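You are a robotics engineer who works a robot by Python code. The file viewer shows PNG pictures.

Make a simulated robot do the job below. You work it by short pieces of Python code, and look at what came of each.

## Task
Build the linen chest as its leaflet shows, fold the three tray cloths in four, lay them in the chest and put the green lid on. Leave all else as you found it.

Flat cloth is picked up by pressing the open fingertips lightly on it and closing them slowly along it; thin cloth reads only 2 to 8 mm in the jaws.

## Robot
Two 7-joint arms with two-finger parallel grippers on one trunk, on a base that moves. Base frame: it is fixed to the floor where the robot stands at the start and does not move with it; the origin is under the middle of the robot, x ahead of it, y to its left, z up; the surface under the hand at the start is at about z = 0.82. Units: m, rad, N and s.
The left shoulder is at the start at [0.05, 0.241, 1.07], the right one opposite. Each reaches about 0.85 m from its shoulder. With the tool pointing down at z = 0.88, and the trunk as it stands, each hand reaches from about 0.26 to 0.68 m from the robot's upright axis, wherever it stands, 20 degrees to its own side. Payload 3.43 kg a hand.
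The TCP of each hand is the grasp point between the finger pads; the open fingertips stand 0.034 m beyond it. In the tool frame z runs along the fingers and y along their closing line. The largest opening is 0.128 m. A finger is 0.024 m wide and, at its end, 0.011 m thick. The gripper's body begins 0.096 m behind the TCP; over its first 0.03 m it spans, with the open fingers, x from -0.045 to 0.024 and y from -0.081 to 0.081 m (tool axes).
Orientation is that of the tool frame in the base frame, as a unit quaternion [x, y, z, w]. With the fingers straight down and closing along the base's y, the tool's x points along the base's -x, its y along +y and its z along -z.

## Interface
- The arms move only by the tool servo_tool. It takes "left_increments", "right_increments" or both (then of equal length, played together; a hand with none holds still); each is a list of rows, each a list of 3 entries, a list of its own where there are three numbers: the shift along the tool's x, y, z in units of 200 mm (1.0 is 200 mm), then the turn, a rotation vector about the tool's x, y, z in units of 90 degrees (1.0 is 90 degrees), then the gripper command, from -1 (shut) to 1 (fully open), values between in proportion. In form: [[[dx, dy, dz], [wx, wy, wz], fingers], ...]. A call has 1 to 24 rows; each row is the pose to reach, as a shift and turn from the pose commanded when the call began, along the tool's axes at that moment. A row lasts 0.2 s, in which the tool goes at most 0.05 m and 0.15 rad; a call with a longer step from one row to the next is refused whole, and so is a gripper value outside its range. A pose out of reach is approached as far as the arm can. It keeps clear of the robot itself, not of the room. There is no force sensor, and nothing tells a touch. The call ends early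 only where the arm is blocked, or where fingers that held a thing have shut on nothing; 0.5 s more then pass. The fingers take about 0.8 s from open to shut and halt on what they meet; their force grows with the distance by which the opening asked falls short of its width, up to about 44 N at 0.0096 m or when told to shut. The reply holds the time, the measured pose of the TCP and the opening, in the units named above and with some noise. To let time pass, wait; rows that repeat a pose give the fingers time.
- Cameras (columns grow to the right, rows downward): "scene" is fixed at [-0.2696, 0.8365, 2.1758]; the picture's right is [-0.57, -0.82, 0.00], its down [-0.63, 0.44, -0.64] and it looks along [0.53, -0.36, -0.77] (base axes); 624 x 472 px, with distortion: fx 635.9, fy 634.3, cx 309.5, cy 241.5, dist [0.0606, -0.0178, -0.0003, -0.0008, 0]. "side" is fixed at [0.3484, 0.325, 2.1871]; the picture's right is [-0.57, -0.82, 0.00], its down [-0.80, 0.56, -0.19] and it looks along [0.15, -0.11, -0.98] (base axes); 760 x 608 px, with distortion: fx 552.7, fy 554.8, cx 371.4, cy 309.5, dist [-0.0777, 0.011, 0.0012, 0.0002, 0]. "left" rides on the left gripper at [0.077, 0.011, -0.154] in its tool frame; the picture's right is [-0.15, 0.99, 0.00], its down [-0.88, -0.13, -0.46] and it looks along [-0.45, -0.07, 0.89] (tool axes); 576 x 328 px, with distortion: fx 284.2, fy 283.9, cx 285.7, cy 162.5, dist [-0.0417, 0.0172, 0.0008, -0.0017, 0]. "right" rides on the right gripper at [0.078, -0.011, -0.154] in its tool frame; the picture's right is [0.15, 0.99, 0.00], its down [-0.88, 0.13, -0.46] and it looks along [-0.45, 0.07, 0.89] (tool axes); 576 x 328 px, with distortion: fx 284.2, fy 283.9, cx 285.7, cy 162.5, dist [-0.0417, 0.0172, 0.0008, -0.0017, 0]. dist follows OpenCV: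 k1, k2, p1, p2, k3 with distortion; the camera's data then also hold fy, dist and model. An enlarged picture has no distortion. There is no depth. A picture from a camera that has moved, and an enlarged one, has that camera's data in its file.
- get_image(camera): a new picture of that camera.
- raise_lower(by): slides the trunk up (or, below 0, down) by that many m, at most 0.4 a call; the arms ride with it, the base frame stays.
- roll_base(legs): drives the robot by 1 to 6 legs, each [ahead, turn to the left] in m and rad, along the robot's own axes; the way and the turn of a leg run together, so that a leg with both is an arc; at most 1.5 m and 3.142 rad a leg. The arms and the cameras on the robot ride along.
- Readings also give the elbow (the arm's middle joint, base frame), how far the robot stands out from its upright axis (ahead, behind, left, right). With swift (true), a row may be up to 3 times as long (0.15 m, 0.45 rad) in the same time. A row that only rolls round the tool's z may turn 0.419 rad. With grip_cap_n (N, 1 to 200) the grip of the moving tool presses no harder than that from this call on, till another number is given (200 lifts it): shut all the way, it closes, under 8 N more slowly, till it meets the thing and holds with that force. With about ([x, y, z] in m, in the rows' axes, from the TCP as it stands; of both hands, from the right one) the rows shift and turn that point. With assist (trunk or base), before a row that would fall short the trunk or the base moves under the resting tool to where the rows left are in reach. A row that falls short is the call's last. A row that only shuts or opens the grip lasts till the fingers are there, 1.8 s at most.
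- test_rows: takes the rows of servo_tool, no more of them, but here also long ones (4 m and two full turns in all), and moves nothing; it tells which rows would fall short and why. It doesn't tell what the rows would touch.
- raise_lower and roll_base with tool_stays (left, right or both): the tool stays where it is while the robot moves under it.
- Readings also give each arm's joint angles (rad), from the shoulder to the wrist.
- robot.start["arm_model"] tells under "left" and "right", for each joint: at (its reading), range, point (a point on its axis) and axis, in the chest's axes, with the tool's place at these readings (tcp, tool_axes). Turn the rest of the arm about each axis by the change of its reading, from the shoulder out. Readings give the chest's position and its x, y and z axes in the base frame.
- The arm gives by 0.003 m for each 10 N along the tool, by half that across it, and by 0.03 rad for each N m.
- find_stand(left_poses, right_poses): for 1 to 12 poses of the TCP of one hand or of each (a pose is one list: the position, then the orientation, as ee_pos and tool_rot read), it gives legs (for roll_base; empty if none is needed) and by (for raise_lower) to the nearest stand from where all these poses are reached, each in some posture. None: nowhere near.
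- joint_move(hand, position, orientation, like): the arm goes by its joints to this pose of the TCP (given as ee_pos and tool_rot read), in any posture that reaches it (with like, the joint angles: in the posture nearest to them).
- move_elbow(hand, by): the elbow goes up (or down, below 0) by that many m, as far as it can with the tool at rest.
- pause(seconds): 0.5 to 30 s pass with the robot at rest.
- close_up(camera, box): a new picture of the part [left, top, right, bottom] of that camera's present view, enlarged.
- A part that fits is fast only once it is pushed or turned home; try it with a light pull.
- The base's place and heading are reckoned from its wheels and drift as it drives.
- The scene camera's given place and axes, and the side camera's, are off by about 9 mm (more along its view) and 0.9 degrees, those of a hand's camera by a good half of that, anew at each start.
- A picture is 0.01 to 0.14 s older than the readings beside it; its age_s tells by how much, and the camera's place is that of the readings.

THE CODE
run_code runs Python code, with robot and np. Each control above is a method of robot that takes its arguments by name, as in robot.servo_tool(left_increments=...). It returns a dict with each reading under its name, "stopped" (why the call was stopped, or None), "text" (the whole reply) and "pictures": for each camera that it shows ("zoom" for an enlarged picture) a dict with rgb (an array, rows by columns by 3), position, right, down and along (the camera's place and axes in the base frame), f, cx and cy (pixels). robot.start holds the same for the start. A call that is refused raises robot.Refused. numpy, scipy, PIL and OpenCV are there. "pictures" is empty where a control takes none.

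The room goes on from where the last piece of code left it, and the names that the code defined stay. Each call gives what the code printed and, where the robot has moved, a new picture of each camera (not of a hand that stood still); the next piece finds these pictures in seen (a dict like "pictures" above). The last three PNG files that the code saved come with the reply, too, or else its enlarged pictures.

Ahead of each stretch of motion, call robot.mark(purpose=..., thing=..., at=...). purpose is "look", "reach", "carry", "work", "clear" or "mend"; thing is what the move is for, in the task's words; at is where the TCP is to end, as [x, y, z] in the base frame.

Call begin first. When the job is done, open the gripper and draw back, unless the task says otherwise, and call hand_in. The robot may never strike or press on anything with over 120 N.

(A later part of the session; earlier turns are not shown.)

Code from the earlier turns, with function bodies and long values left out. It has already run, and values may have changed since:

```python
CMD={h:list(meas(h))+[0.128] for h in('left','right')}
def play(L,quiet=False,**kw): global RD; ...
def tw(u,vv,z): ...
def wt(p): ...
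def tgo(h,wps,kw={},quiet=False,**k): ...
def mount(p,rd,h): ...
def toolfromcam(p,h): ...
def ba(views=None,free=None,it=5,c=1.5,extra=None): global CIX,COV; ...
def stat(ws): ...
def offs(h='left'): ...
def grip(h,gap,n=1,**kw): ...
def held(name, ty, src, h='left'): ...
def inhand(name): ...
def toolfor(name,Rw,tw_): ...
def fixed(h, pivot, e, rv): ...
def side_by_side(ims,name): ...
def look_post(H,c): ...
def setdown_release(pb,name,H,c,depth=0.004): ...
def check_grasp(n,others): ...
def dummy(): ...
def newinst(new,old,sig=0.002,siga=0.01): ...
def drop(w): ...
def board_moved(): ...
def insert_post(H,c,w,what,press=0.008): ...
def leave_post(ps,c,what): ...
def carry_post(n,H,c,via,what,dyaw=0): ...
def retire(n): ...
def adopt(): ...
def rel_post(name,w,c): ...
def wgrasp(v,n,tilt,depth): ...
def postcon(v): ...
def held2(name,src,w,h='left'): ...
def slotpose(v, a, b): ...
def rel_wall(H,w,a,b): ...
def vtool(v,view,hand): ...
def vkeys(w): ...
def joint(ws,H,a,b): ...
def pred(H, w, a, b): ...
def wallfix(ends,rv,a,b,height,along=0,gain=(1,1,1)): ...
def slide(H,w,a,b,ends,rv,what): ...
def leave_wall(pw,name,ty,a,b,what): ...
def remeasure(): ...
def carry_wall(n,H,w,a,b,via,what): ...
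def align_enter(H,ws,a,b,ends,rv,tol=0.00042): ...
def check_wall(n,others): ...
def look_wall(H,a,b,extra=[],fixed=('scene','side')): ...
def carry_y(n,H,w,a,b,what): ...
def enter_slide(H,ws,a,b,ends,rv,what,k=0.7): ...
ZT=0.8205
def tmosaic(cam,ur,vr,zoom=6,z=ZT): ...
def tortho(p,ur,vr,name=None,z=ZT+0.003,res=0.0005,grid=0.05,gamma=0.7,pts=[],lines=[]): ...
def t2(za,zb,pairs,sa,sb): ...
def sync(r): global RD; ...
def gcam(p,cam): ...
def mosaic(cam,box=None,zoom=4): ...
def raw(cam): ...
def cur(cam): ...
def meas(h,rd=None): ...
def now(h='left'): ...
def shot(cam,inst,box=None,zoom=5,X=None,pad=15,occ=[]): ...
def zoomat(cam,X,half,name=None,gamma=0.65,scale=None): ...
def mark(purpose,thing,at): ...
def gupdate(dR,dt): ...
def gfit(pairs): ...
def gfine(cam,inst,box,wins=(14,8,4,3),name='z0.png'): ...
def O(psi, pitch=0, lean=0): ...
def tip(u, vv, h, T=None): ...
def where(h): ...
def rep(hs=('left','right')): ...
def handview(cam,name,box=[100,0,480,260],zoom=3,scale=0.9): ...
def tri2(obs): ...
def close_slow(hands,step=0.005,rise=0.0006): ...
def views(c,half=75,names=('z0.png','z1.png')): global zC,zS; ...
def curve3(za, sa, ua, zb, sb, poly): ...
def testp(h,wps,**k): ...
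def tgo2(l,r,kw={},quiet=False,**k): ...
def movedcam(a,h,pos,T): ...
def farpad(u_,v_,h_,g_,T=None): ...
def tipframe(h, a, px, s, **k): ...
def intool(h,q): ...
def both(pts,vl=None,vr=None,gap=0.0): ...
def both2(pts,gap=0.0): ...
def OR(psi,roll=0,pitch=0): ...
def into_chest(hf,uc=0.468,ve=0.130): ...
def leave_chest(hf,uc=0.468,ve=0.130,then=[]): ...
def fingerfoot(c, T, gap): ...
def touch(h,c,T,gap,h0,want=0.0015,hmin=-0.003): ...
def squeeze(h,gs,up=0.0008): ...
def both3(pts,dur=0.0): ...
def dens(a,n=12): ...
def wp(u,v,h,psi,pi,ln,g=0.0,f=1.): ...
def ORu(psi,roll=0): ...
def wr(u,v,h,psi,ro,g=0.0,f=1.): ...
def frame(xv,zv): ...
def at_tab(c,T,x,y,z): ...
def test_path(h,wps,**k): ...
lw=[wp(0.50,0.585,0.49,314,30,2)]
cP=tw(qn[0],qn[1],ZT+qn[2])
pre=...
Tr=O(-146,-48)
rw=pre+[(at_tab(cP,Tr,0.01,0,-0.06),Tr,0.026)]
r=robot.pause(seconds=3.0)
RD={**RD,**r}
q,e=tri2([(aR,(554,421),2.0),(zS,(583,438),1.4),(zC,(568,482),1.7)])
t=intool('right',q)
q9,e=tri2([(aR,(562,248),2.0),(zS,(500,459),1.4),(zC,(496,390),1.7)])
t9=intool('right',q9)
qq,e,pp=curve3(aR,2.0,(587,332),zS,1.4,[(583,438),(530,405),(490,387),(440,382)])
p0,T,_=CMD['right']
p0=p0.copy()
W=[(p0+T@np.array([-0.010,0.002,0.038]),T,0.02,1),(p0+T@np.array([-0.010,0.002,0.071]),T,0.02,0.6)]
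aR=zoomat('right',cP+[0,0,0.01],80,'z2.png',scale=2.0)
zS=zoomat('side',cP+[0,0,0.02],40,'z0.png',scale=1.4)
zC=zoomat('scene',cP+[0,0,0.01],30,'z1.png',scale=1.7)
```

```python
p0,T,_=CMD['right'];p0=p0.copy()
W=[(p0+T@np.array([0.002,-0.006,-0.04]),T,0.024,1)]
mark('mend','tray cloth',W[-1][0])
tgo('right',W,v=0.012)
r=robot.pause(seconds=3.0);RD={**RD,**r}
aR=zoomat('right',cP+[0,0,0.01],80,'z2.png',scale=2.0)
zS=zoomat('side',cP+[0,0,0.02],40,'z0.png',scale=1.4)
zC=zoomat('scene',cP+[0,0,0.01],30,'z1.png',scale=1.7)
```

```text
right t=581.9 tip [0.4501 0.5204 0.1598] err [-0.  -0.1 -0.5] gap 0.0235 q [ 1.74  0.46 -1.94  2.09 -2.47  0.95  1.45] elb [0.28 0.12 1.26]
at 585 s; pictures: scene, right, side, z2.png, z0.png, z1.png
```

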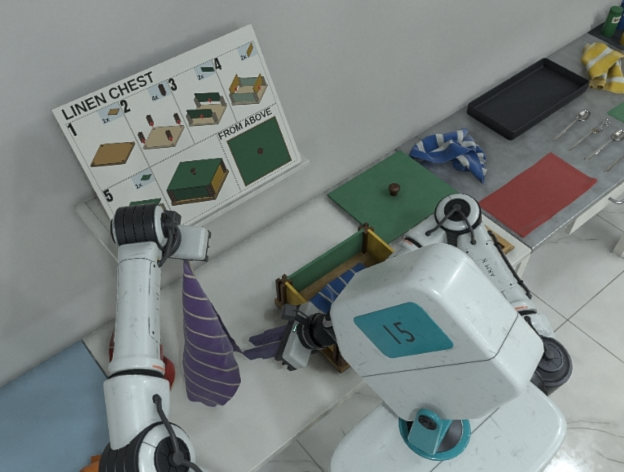

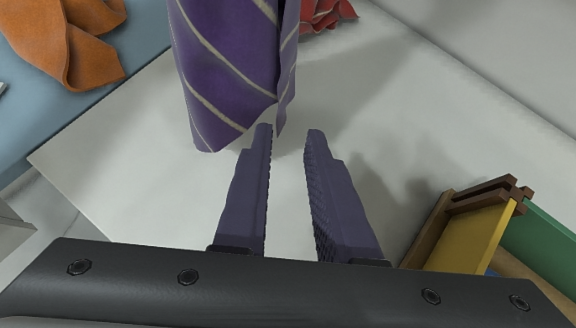

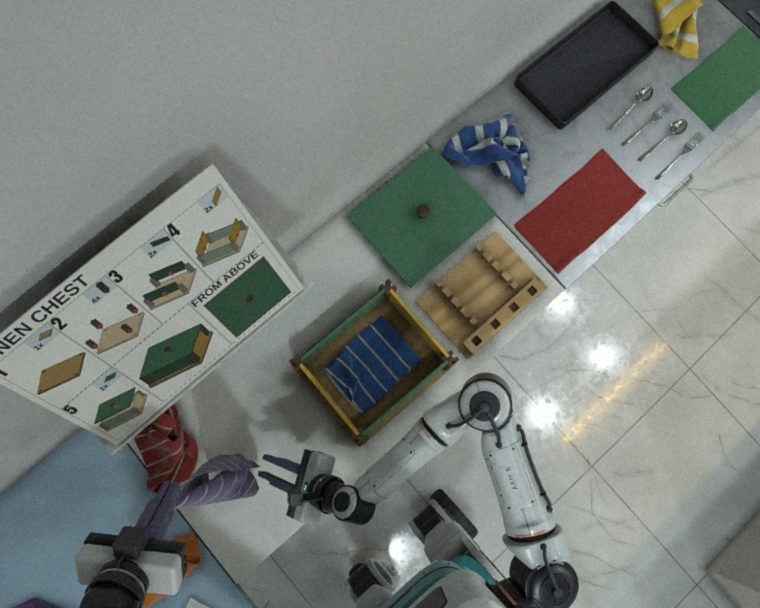

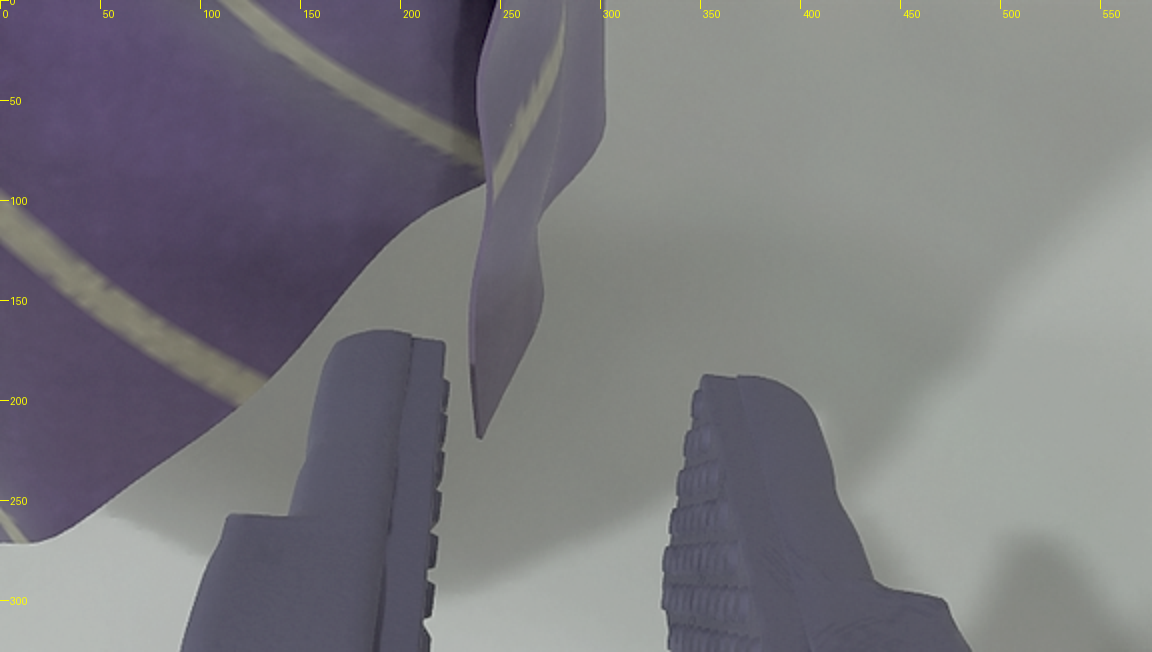

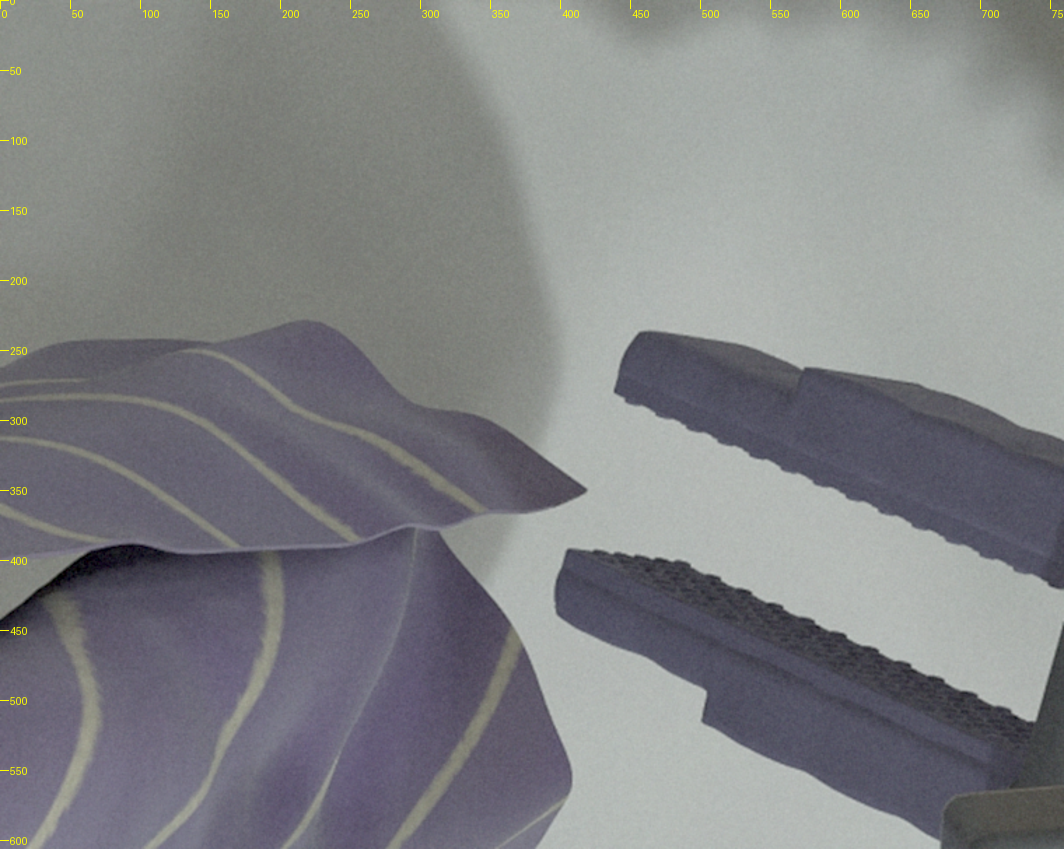

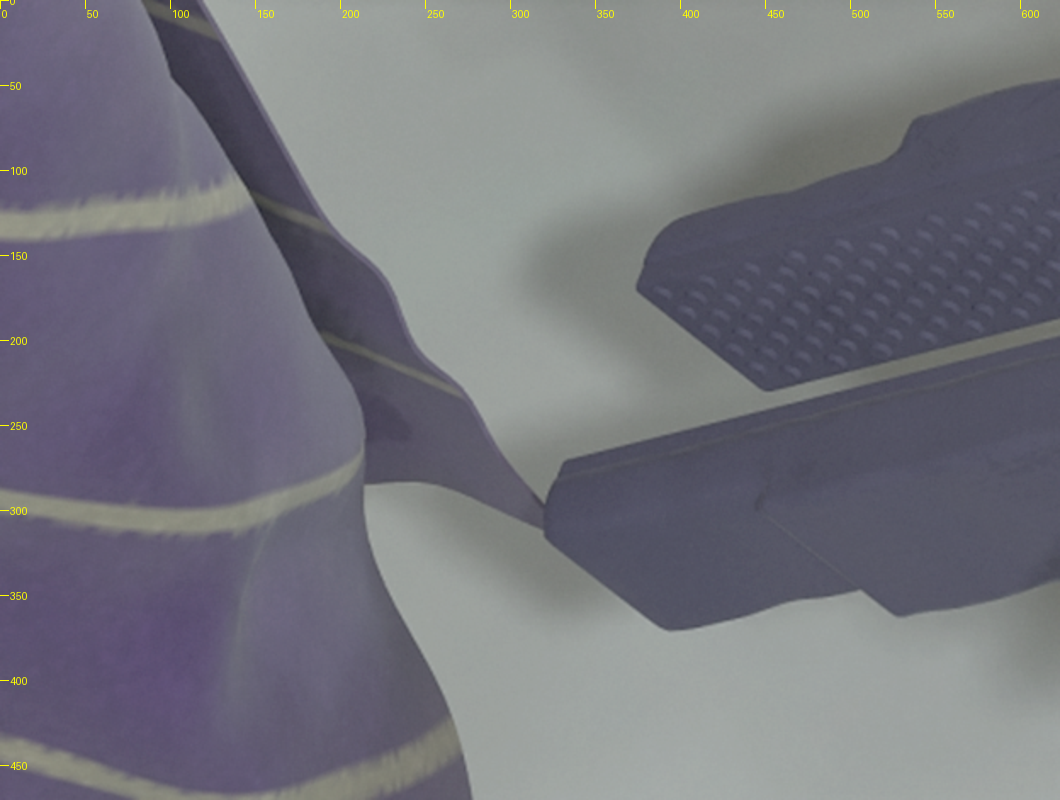

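```python
r=robot.pause(seconds=6.0);RD={**RD,**r}
aR=zoomat('right',cP+[0,0,0.01],80,'z2.png',scale=2.0)
zS=zoomat('side',cP+[0,0,0.02],40,'z0.png',scale=1.4)
```

```text
at 591 s; pictures: scene, side, z2.png, z0.png
```

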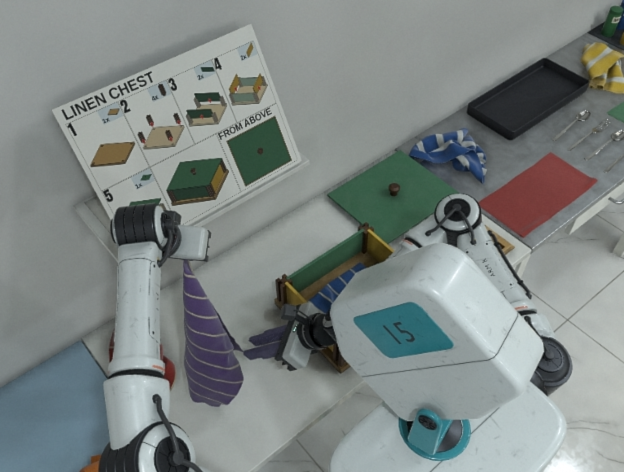

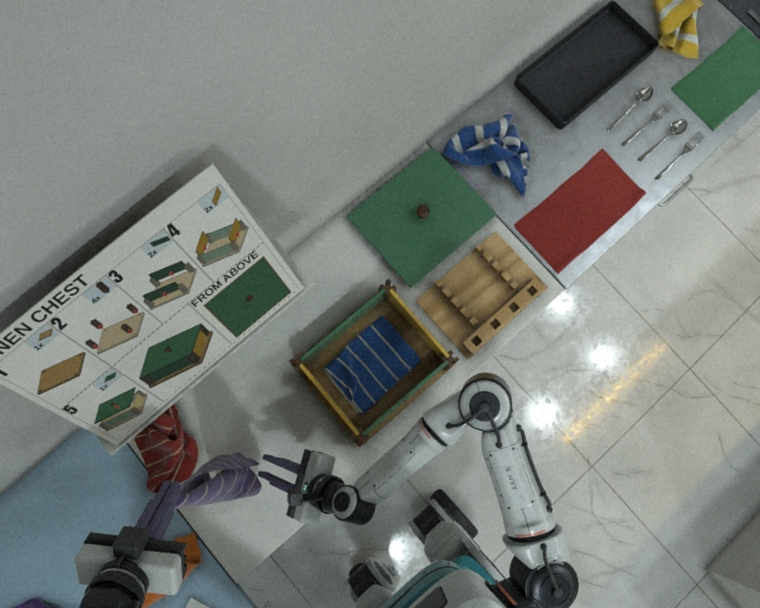

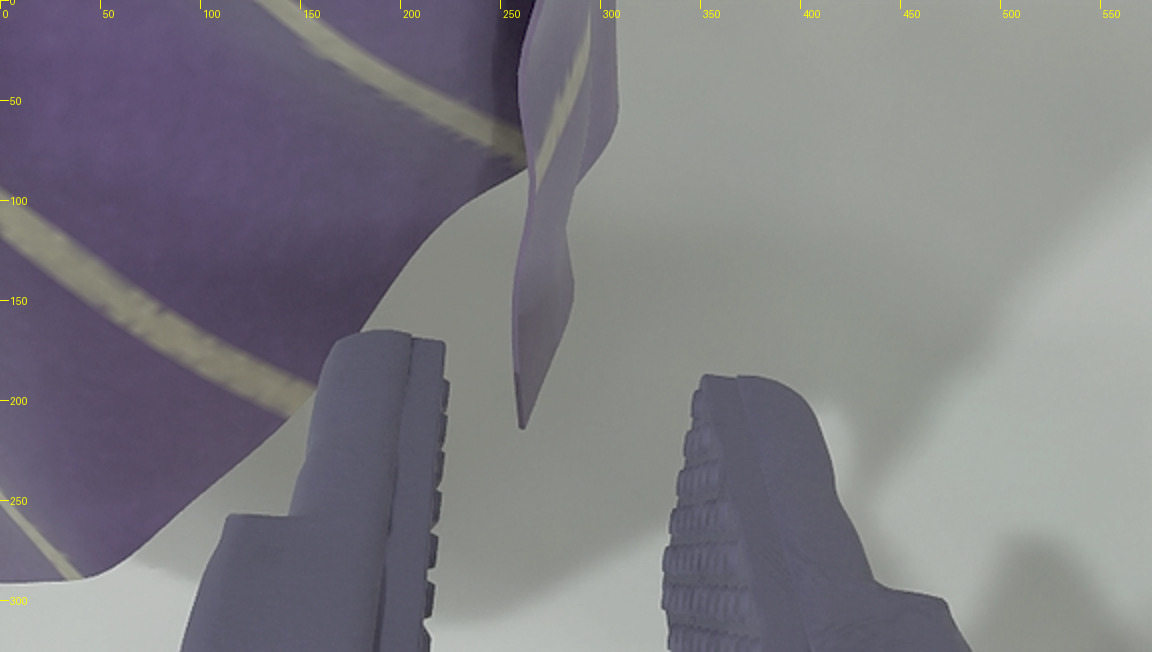

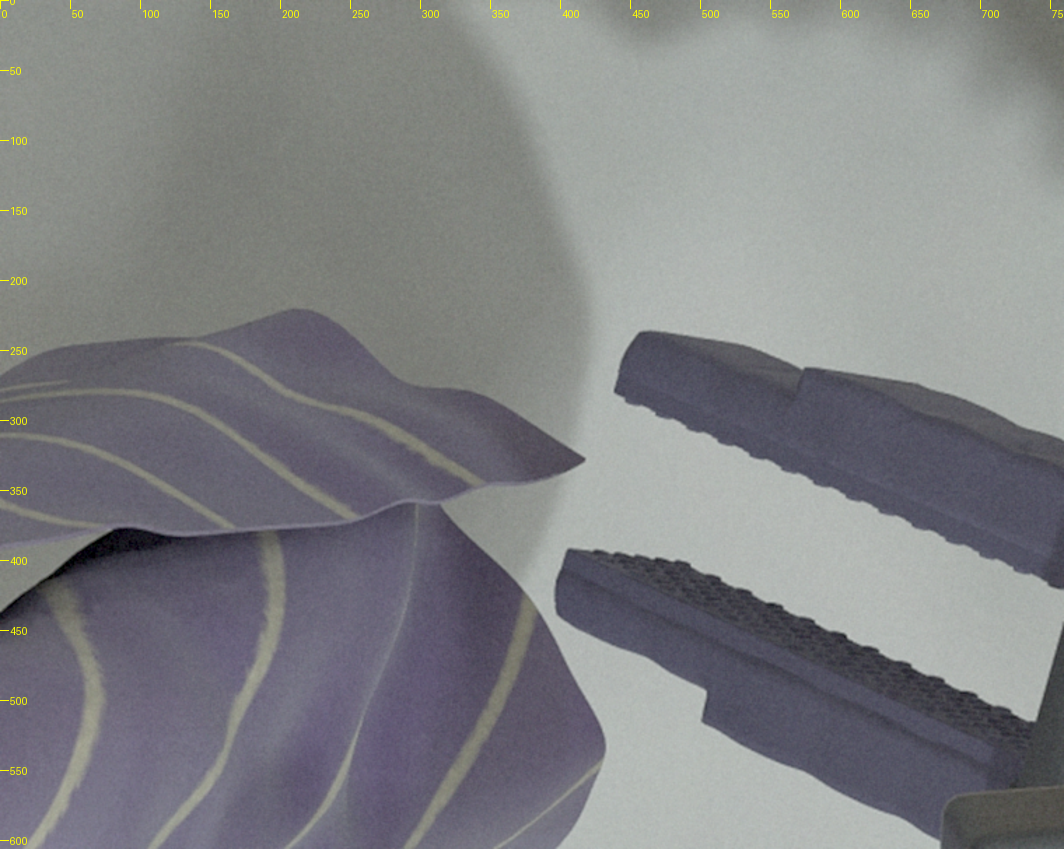

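```python
out={}
for nm,a_,b_ in [('pad-',(445,342),(568,549)),('pad+',(703,375),(615,391)),('corner',(523,429),(586,459)),('s9',(537,190),(487,485)),('mid',(514,320),(535,481)),('o1',(527,150),(417,505)),('o2',(305,405),(530,597))]:
    qq,e=tri2([(aR,a_,2.0),(zS,b_,1.4)]);out[nm]=intool('right',qq);print(nm,out[nm],np.round(e,4))
```

```text
pad- [ 0.0111 -0.0114 -0.0007] [0.0013 0.0013]
pad+ [ 0.0115  0.0139 -0.0014] [0.0012 0.0012]
corner [-0.0063 -0.0013  0.0229] [0.0013 0.0013]
s9 [ 0.025  -0.0044  0.0064] [0.0014 0.0014]
mid [ 0.0087 -0.0044  0.0154] [0.0014 0.0014]
o1 [ 0.0271 -0.0083  0.0176] [0.0045 0.0045]
o2 [-0.0111 -0.0261  0.0331] [0.0013 0.0013]
at 591 s; pictures: none, as the robot has not moved
```

```python
p0,T,_=CMD['right'];p0=p0.copy()
W=[(p0+T@np.array([-0.0045,0.0,0.006]),T,0.024,0.6),(p0+T@np.array([-0.0045,0.0,0.02]),T,0.024,0.6),(p0+T@np.array([-0.004,0.0,0.042]),T,0.016,0.6)]
mark('reach','tray cloth',W[-1][0])
tgo('right',W,v=0.02,blend=0.004)
aR=zoomat('right',cP+[0,0,0.0],80,'z2.png',scale=2.0)
zS=zoomat('side',cP+[0,0,0.02],40,'z0.png',scale=1.4)
```

```text
right t=592.8 tip [0.4743 0.5367 0.1292] err [0.4 0.3 0. ] gap 0.0163 q [ 1.67  0.39 -1.96  1.95 -2.52  0.89  1.45] elb [0.29 0.14 1.24]
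at 593 s; pictures: scene, right, side, z2.png, z0.png
```

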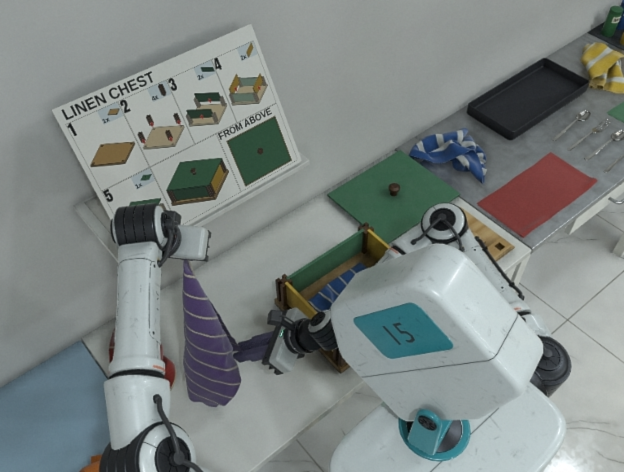

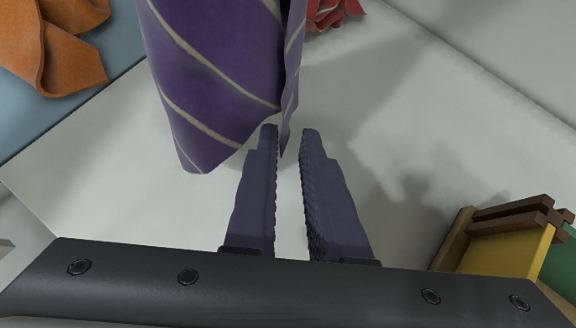

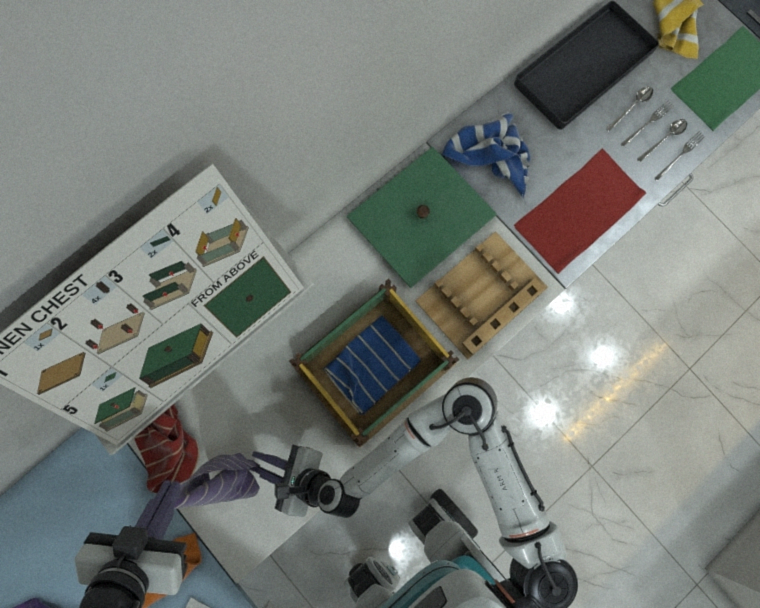

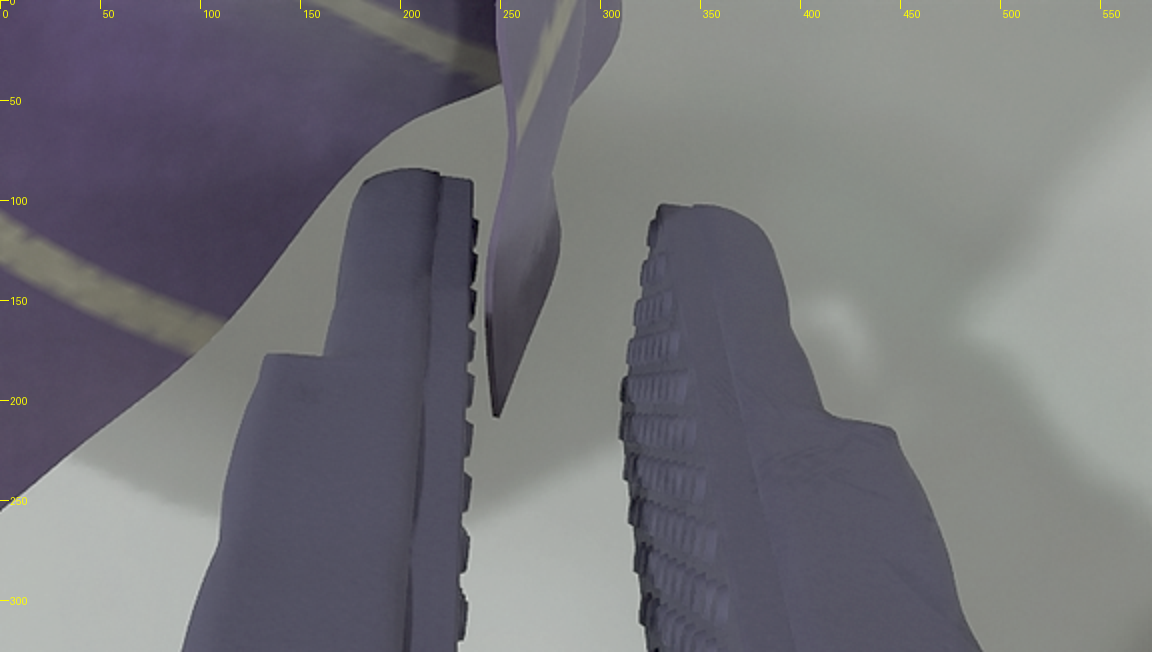

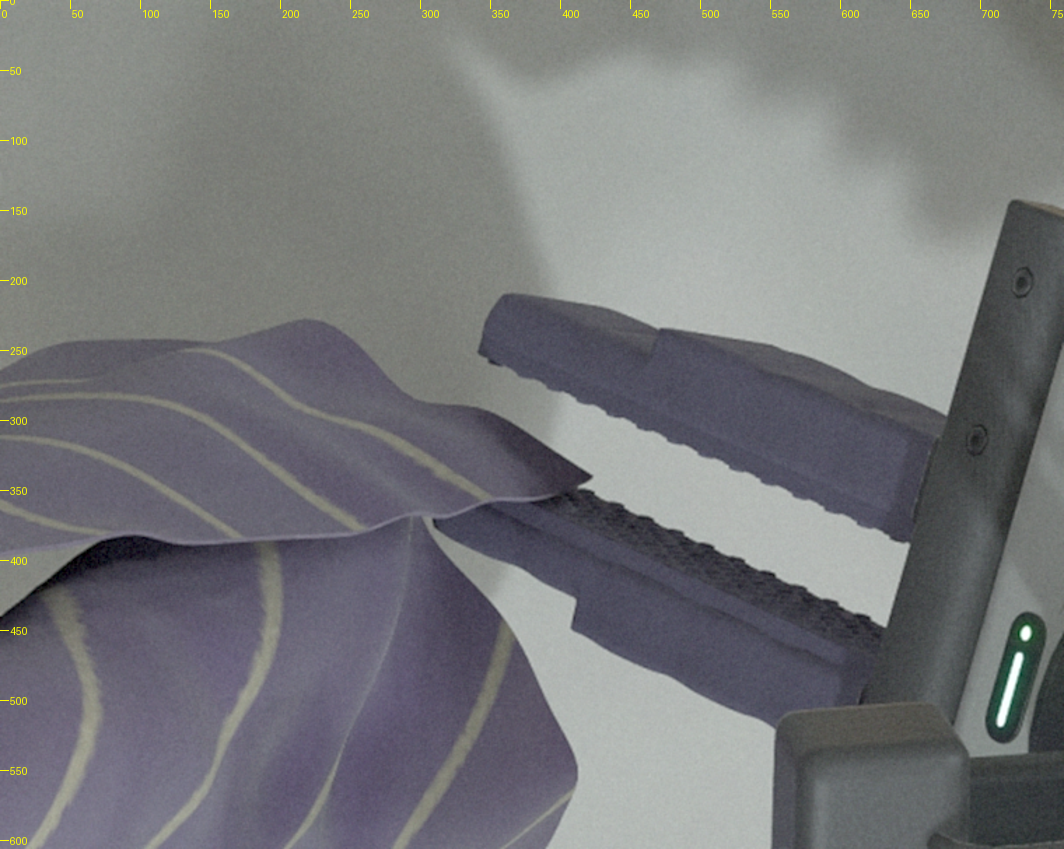

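```python
p0,T,_=CMD['right'];p1=p0+T@np.array([0.003,-0.002,0.0])
play({'right':[(p1,T,0.012),(p1,T,0.0),(p1,T,0.0)]})
PL,PR,VL,VR=12,20,0.761,0.376
lw=[wp(0.47,0.62,0.47,265,22,6),wp(0.43,0.66,0.44,205,10,10),wp(0.39,0.71,0.40,145,10,10),wp(0.35,VL,0.35,90,PL,8)]
rw=[wp(0.45,0.50,0.17,-138,-36,0),wp(0.41,0.46,0.23,-122,-18,2),wp(0.38,0.42,0.30,-105,2,5),wp(0.35,VR,0.35,-90,PR,8)]
a=test_path('left',lw,v=0.03,w=0.125);b=test_path('right',rw,v=0.03,n=len(a))
dd=[round(float(np.linalg.norm((x[0]+0.034*x[1][:,2])-(y[0]+0.034*y[1][:,2]))),3) for x,y in zip(a,b)];print(dd)
if 0.001<RD['right_finger_gap']<0.0026 and max(dd)<0.388:
    mark('work','tray cloth',rw[-1][0])
    play({'left':a,'right':b})
    views((0.36,0.57,ZT+0.26),125)
```

```text
right t=593.9 tip [0.4743 0.5399 0.1313] err [-0.   0.6 -0.1] gap 0.0017 q [ 1.68  0.38 -1.96  1.95 -2.51  0.9   1.45] elb [0.29 0.15 1.24]
34 every row is in reach
34 every row is in reach
[0.359, 0.352, 0.345, 0.338, 0.331, 0.325, 0.319, 0.314, 0.309, 0.305, 0.301, 0.297, 0.294, 0.291, 0.289, 0.288, 0.287, 0.287, 0.287, 0.288, 0.29, 0.293, 0.297, 0.302, 0.308, 0.315, 0.323, 0.331, 0.341, 0.35, 0.36, 0.371, 0.381, 0.385]
left t=601.8 tip [0.35   0.7606 0.3496] err [ 0.1 -0.3 -0.3] gap 0.0015 q [ 2.37  0.84 -1.84  1.88 -1.2   1.84 -0.6 ] elb [0.14 0.94 1.37]
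right t=601.8 tip [0.3501 0.376  0.3492] err [-0.   0.  -0.8] gap 0.0017 q [ 2.38  0.24 -1.86  1.64 -1.04  1.78 -0.31] elb [0.21 0.19 1.43]
at 603 s; pictures: scene, right, left, side, z0.png, z1.png
```

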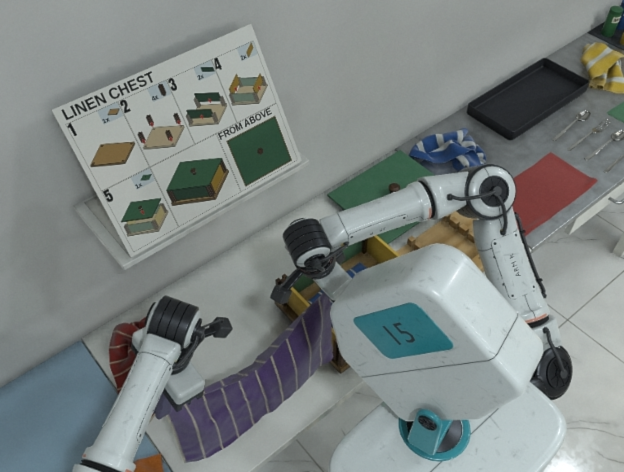

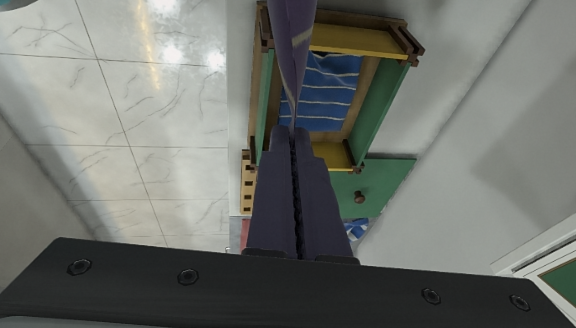

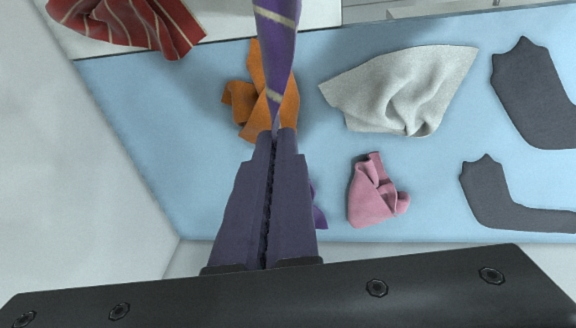

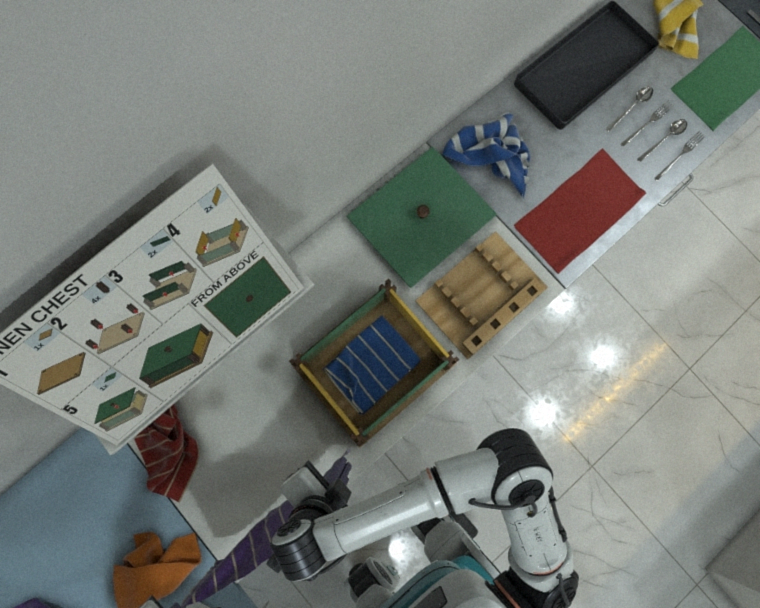

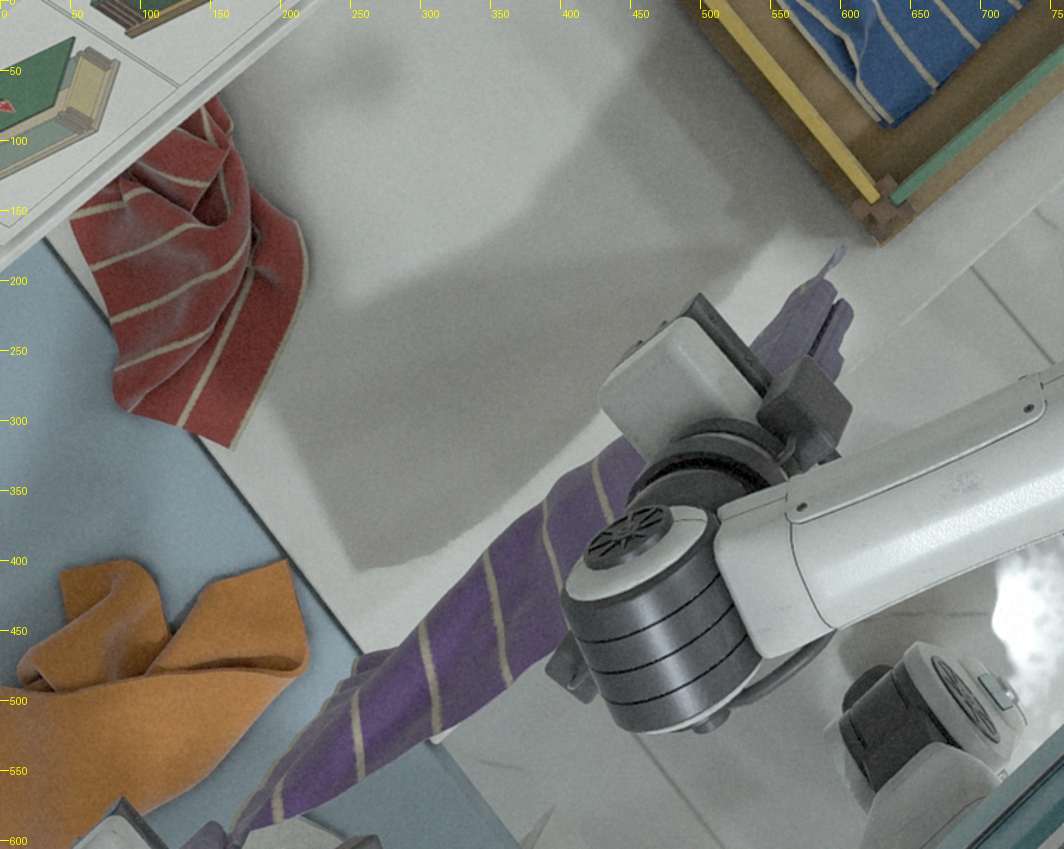

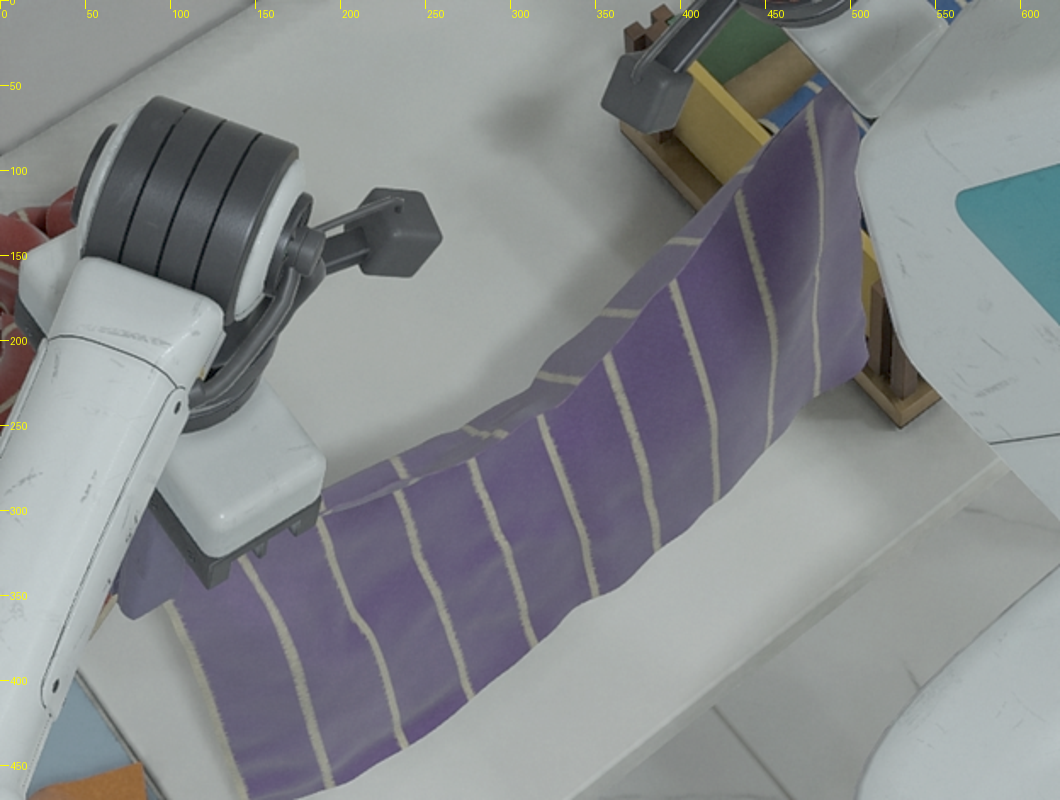

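```python
PL,PR,VL,VR=4,10,0.761,0.375
lw,rw=both3([(0.245,0.32,-15,0)])
mark('work','tray cloth',rw[-1][0])
tgo2(lw,rw,v=0.03)
views((0.26,0.57,ZT+0.24),125)
```

```text
left t=605.2 tip [0.2451 0.7612 0.3196] err [ 0.2  0.3 -0.5] gap 0.0015 q [ 2.37  0.96 -1.92  1.94 -0.87  1.92 -0.61] elb [0.13 0.97 1.35]
right t=605.2 tip [0.2449 0.3751 0.3196] err [-0.2  0.2 -0.3] gap 0.0017 q [ 2.26  0.42 -1.78  1.8  -0.74  1.77 -0.27] elb [0.22 0.14 1.4 ]
at 607 s; pictures: scene, right, left, side, z0.png, z1.png
```

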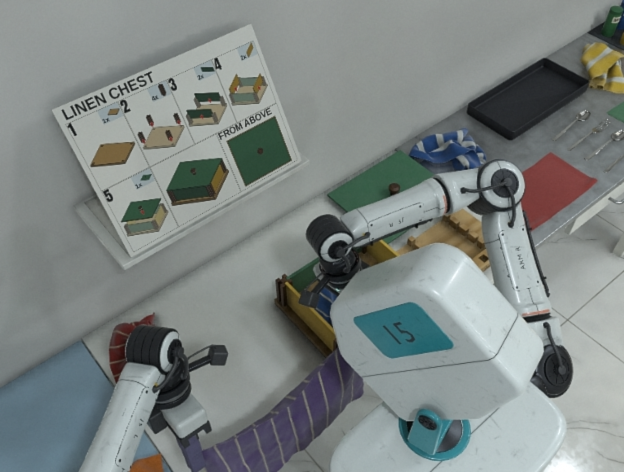

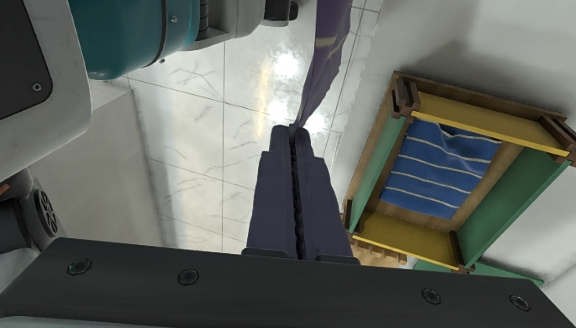

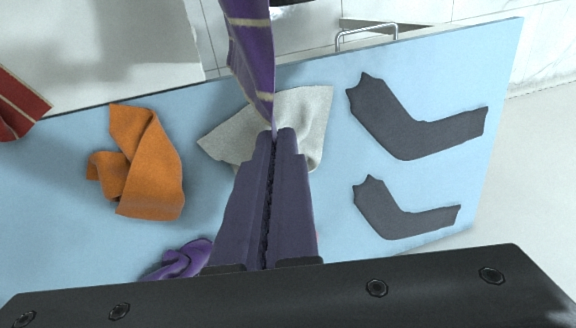

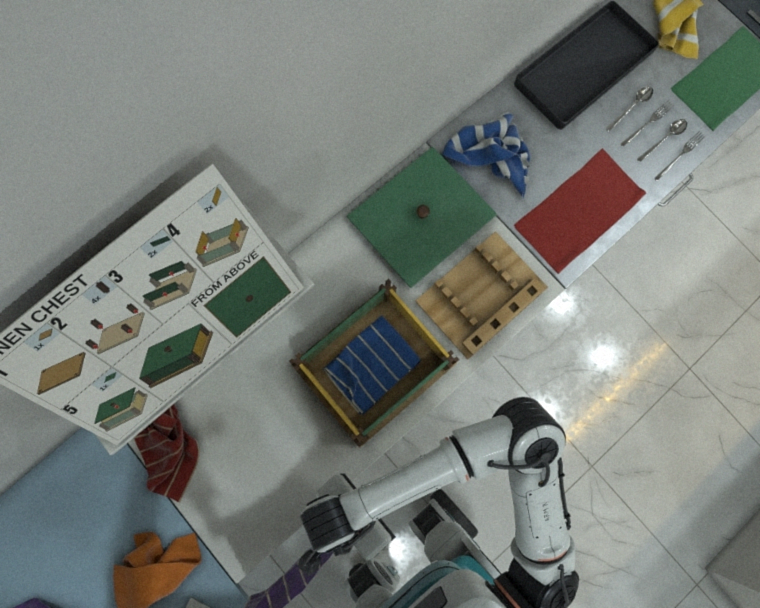

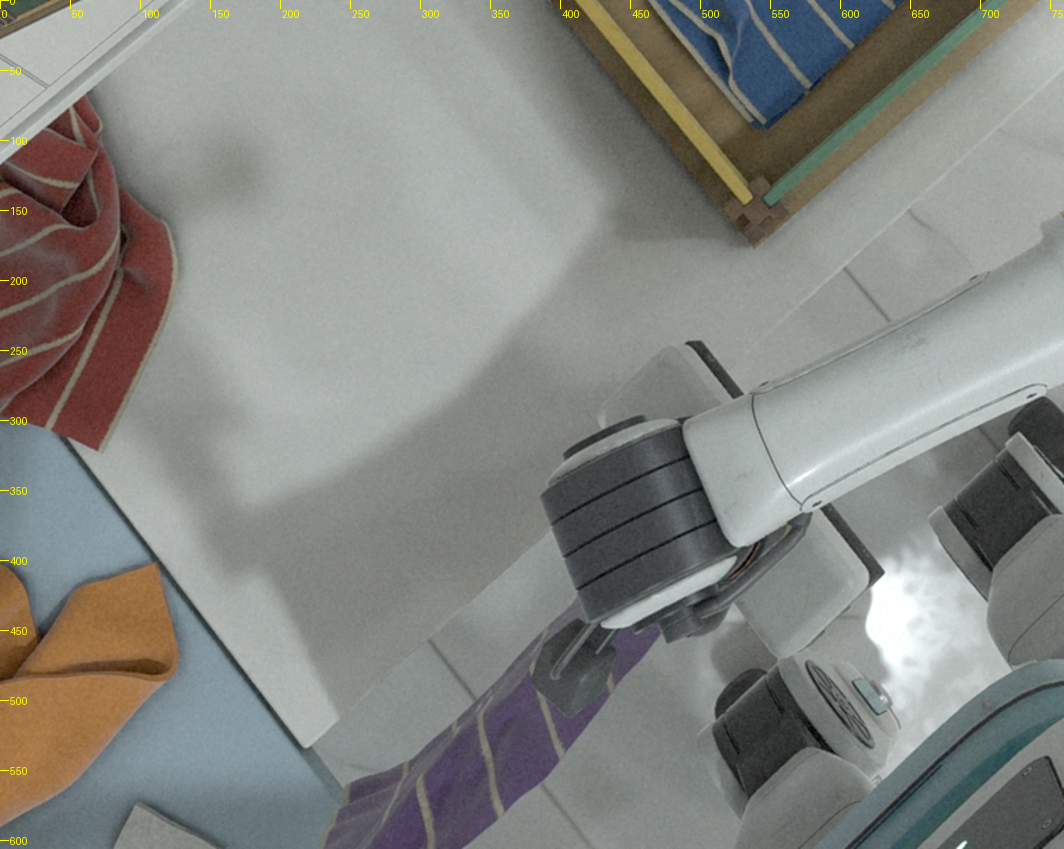

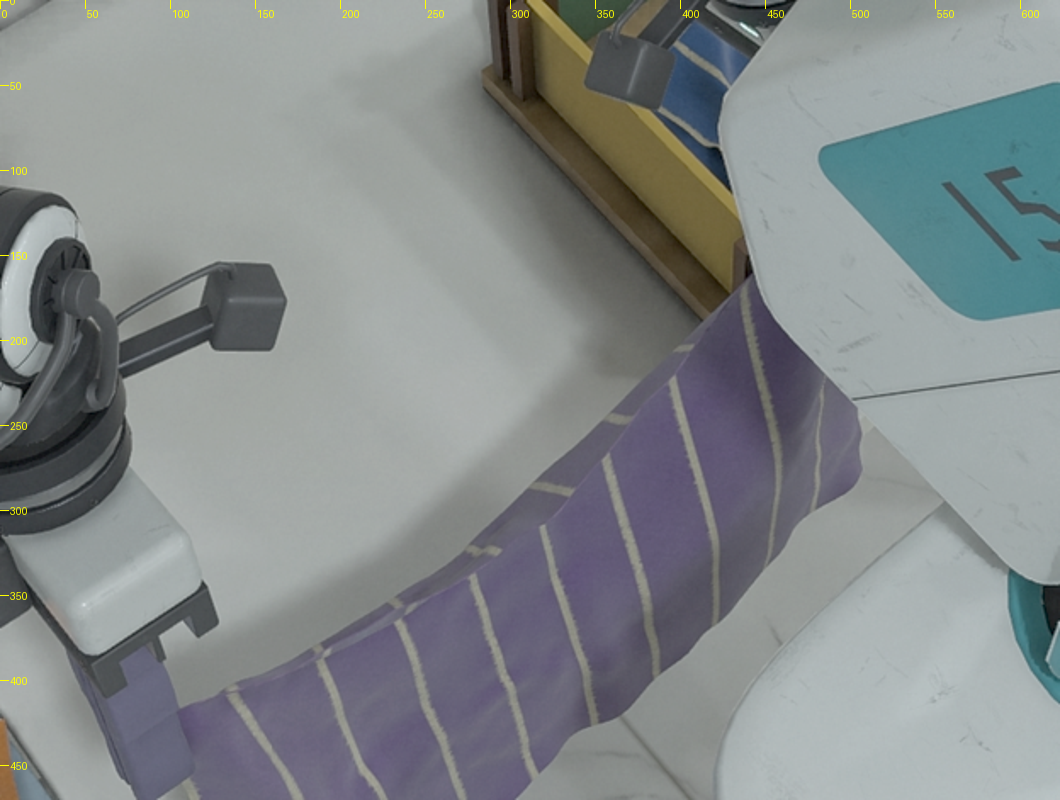

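```python
for c_,s_ in [((543,527),(555,770)),((470,577),(500,812)),((607,457),(610,690)),((543,527),(500,812)),((607,457),(560,752))]:
    q,e=tri2([(zC,c_,1.7),(zS,s_,1.4)]);print(c_,s_,q.round(4),np.round(e,4))
aR=zoomat('right',tw(0.25,0.43,ZT+0.33),110,'z2.png',scale=2.0)
aL=zoomat('left',tw(0.25,0.70,ZT+0.33),110,'z1.png',scale=2.0)
```

```text
(543, 527) (555, 770) [0.2295 0.5785 0.3104] [0.0042 0.0042]
(470, 577) (500, 812) [0.2325 0.6134 0.3059] [0.0052 0.0052]
(607, 457) (610, 690) [0.2394 0.536  0.304 ] [0.0046 0.0046]
(543, 527) (500, 812) [0.2279 0.594  0.3377] [0.008 0.008]
(607, 457) (560, 752) [0.2317 0.5552 0.3428] [0.0062 0.0062]
at 608 s; pictures: z2.png, z1.png
```

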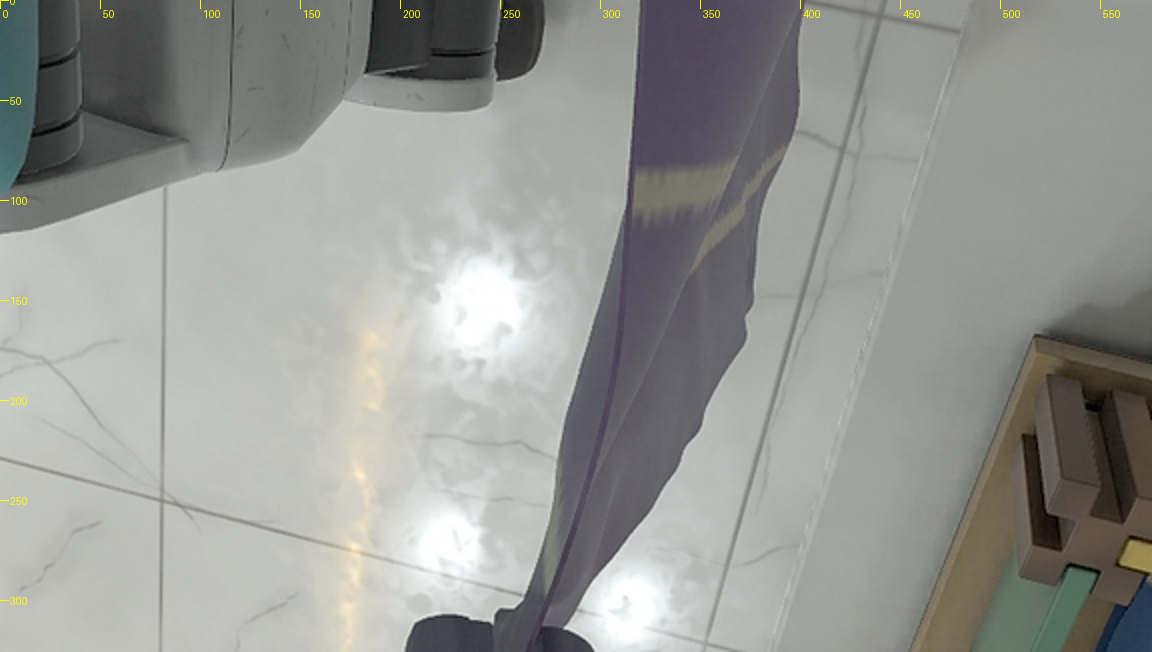

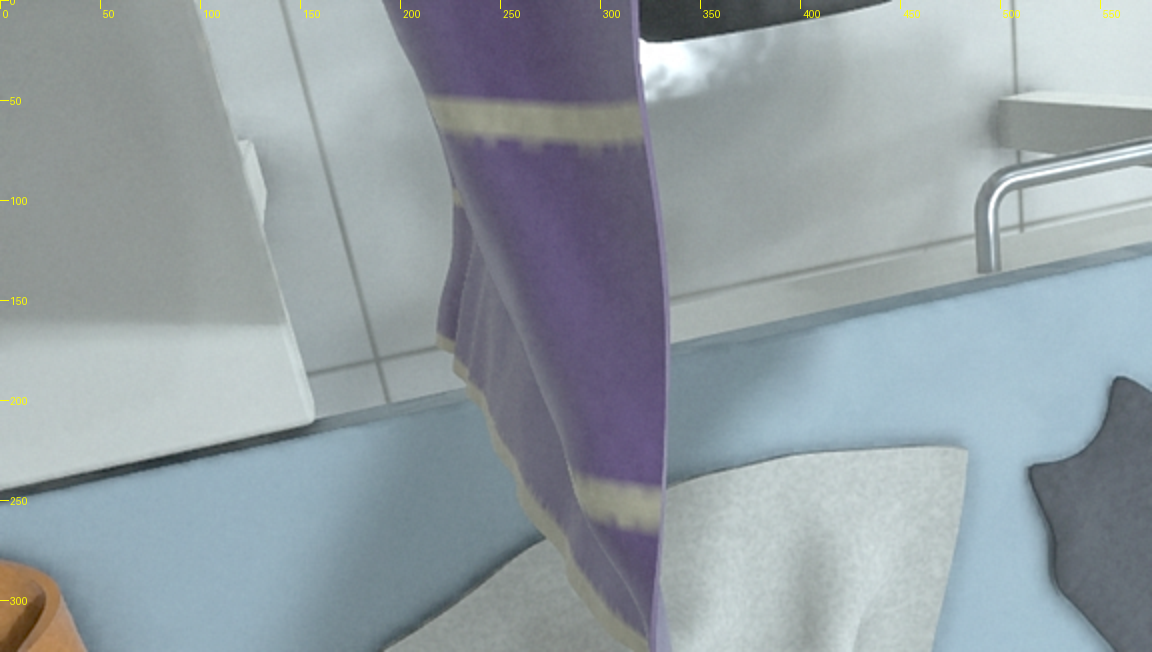

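```python
PL,PR,VL,VR=-3,0,0.761,0.374
lw,rw=both3([(0.245,0.13,-15,0)])
mark('work','tray cloth',rw[-1][0])
tgo2(lw,rw,v=0.03)
views((0.26,0.57,ZT+0.08),125)
```

```text
left t=609.6 tip [0.2444 0.7604 0.1295] err [-0.5 -0.7 -0.5] gap 0.0015 q [ 2.04  1.12 -2.14  2.13 -1.23  1.48 -0.67] elb [0.12 1.   1.27]
right t=609.6 tip [0.2452 0.3741 0.1288] err [ 0.1  0.2 -1.1] gap 0.0017 q [ 1.96  0.55 -2.01  2.06 -1.11  1.28 -0.24] elb [0.25 0.1  1.31]
at 610 s; pictures: scene, right, left, side, z0.png, z1.png
```

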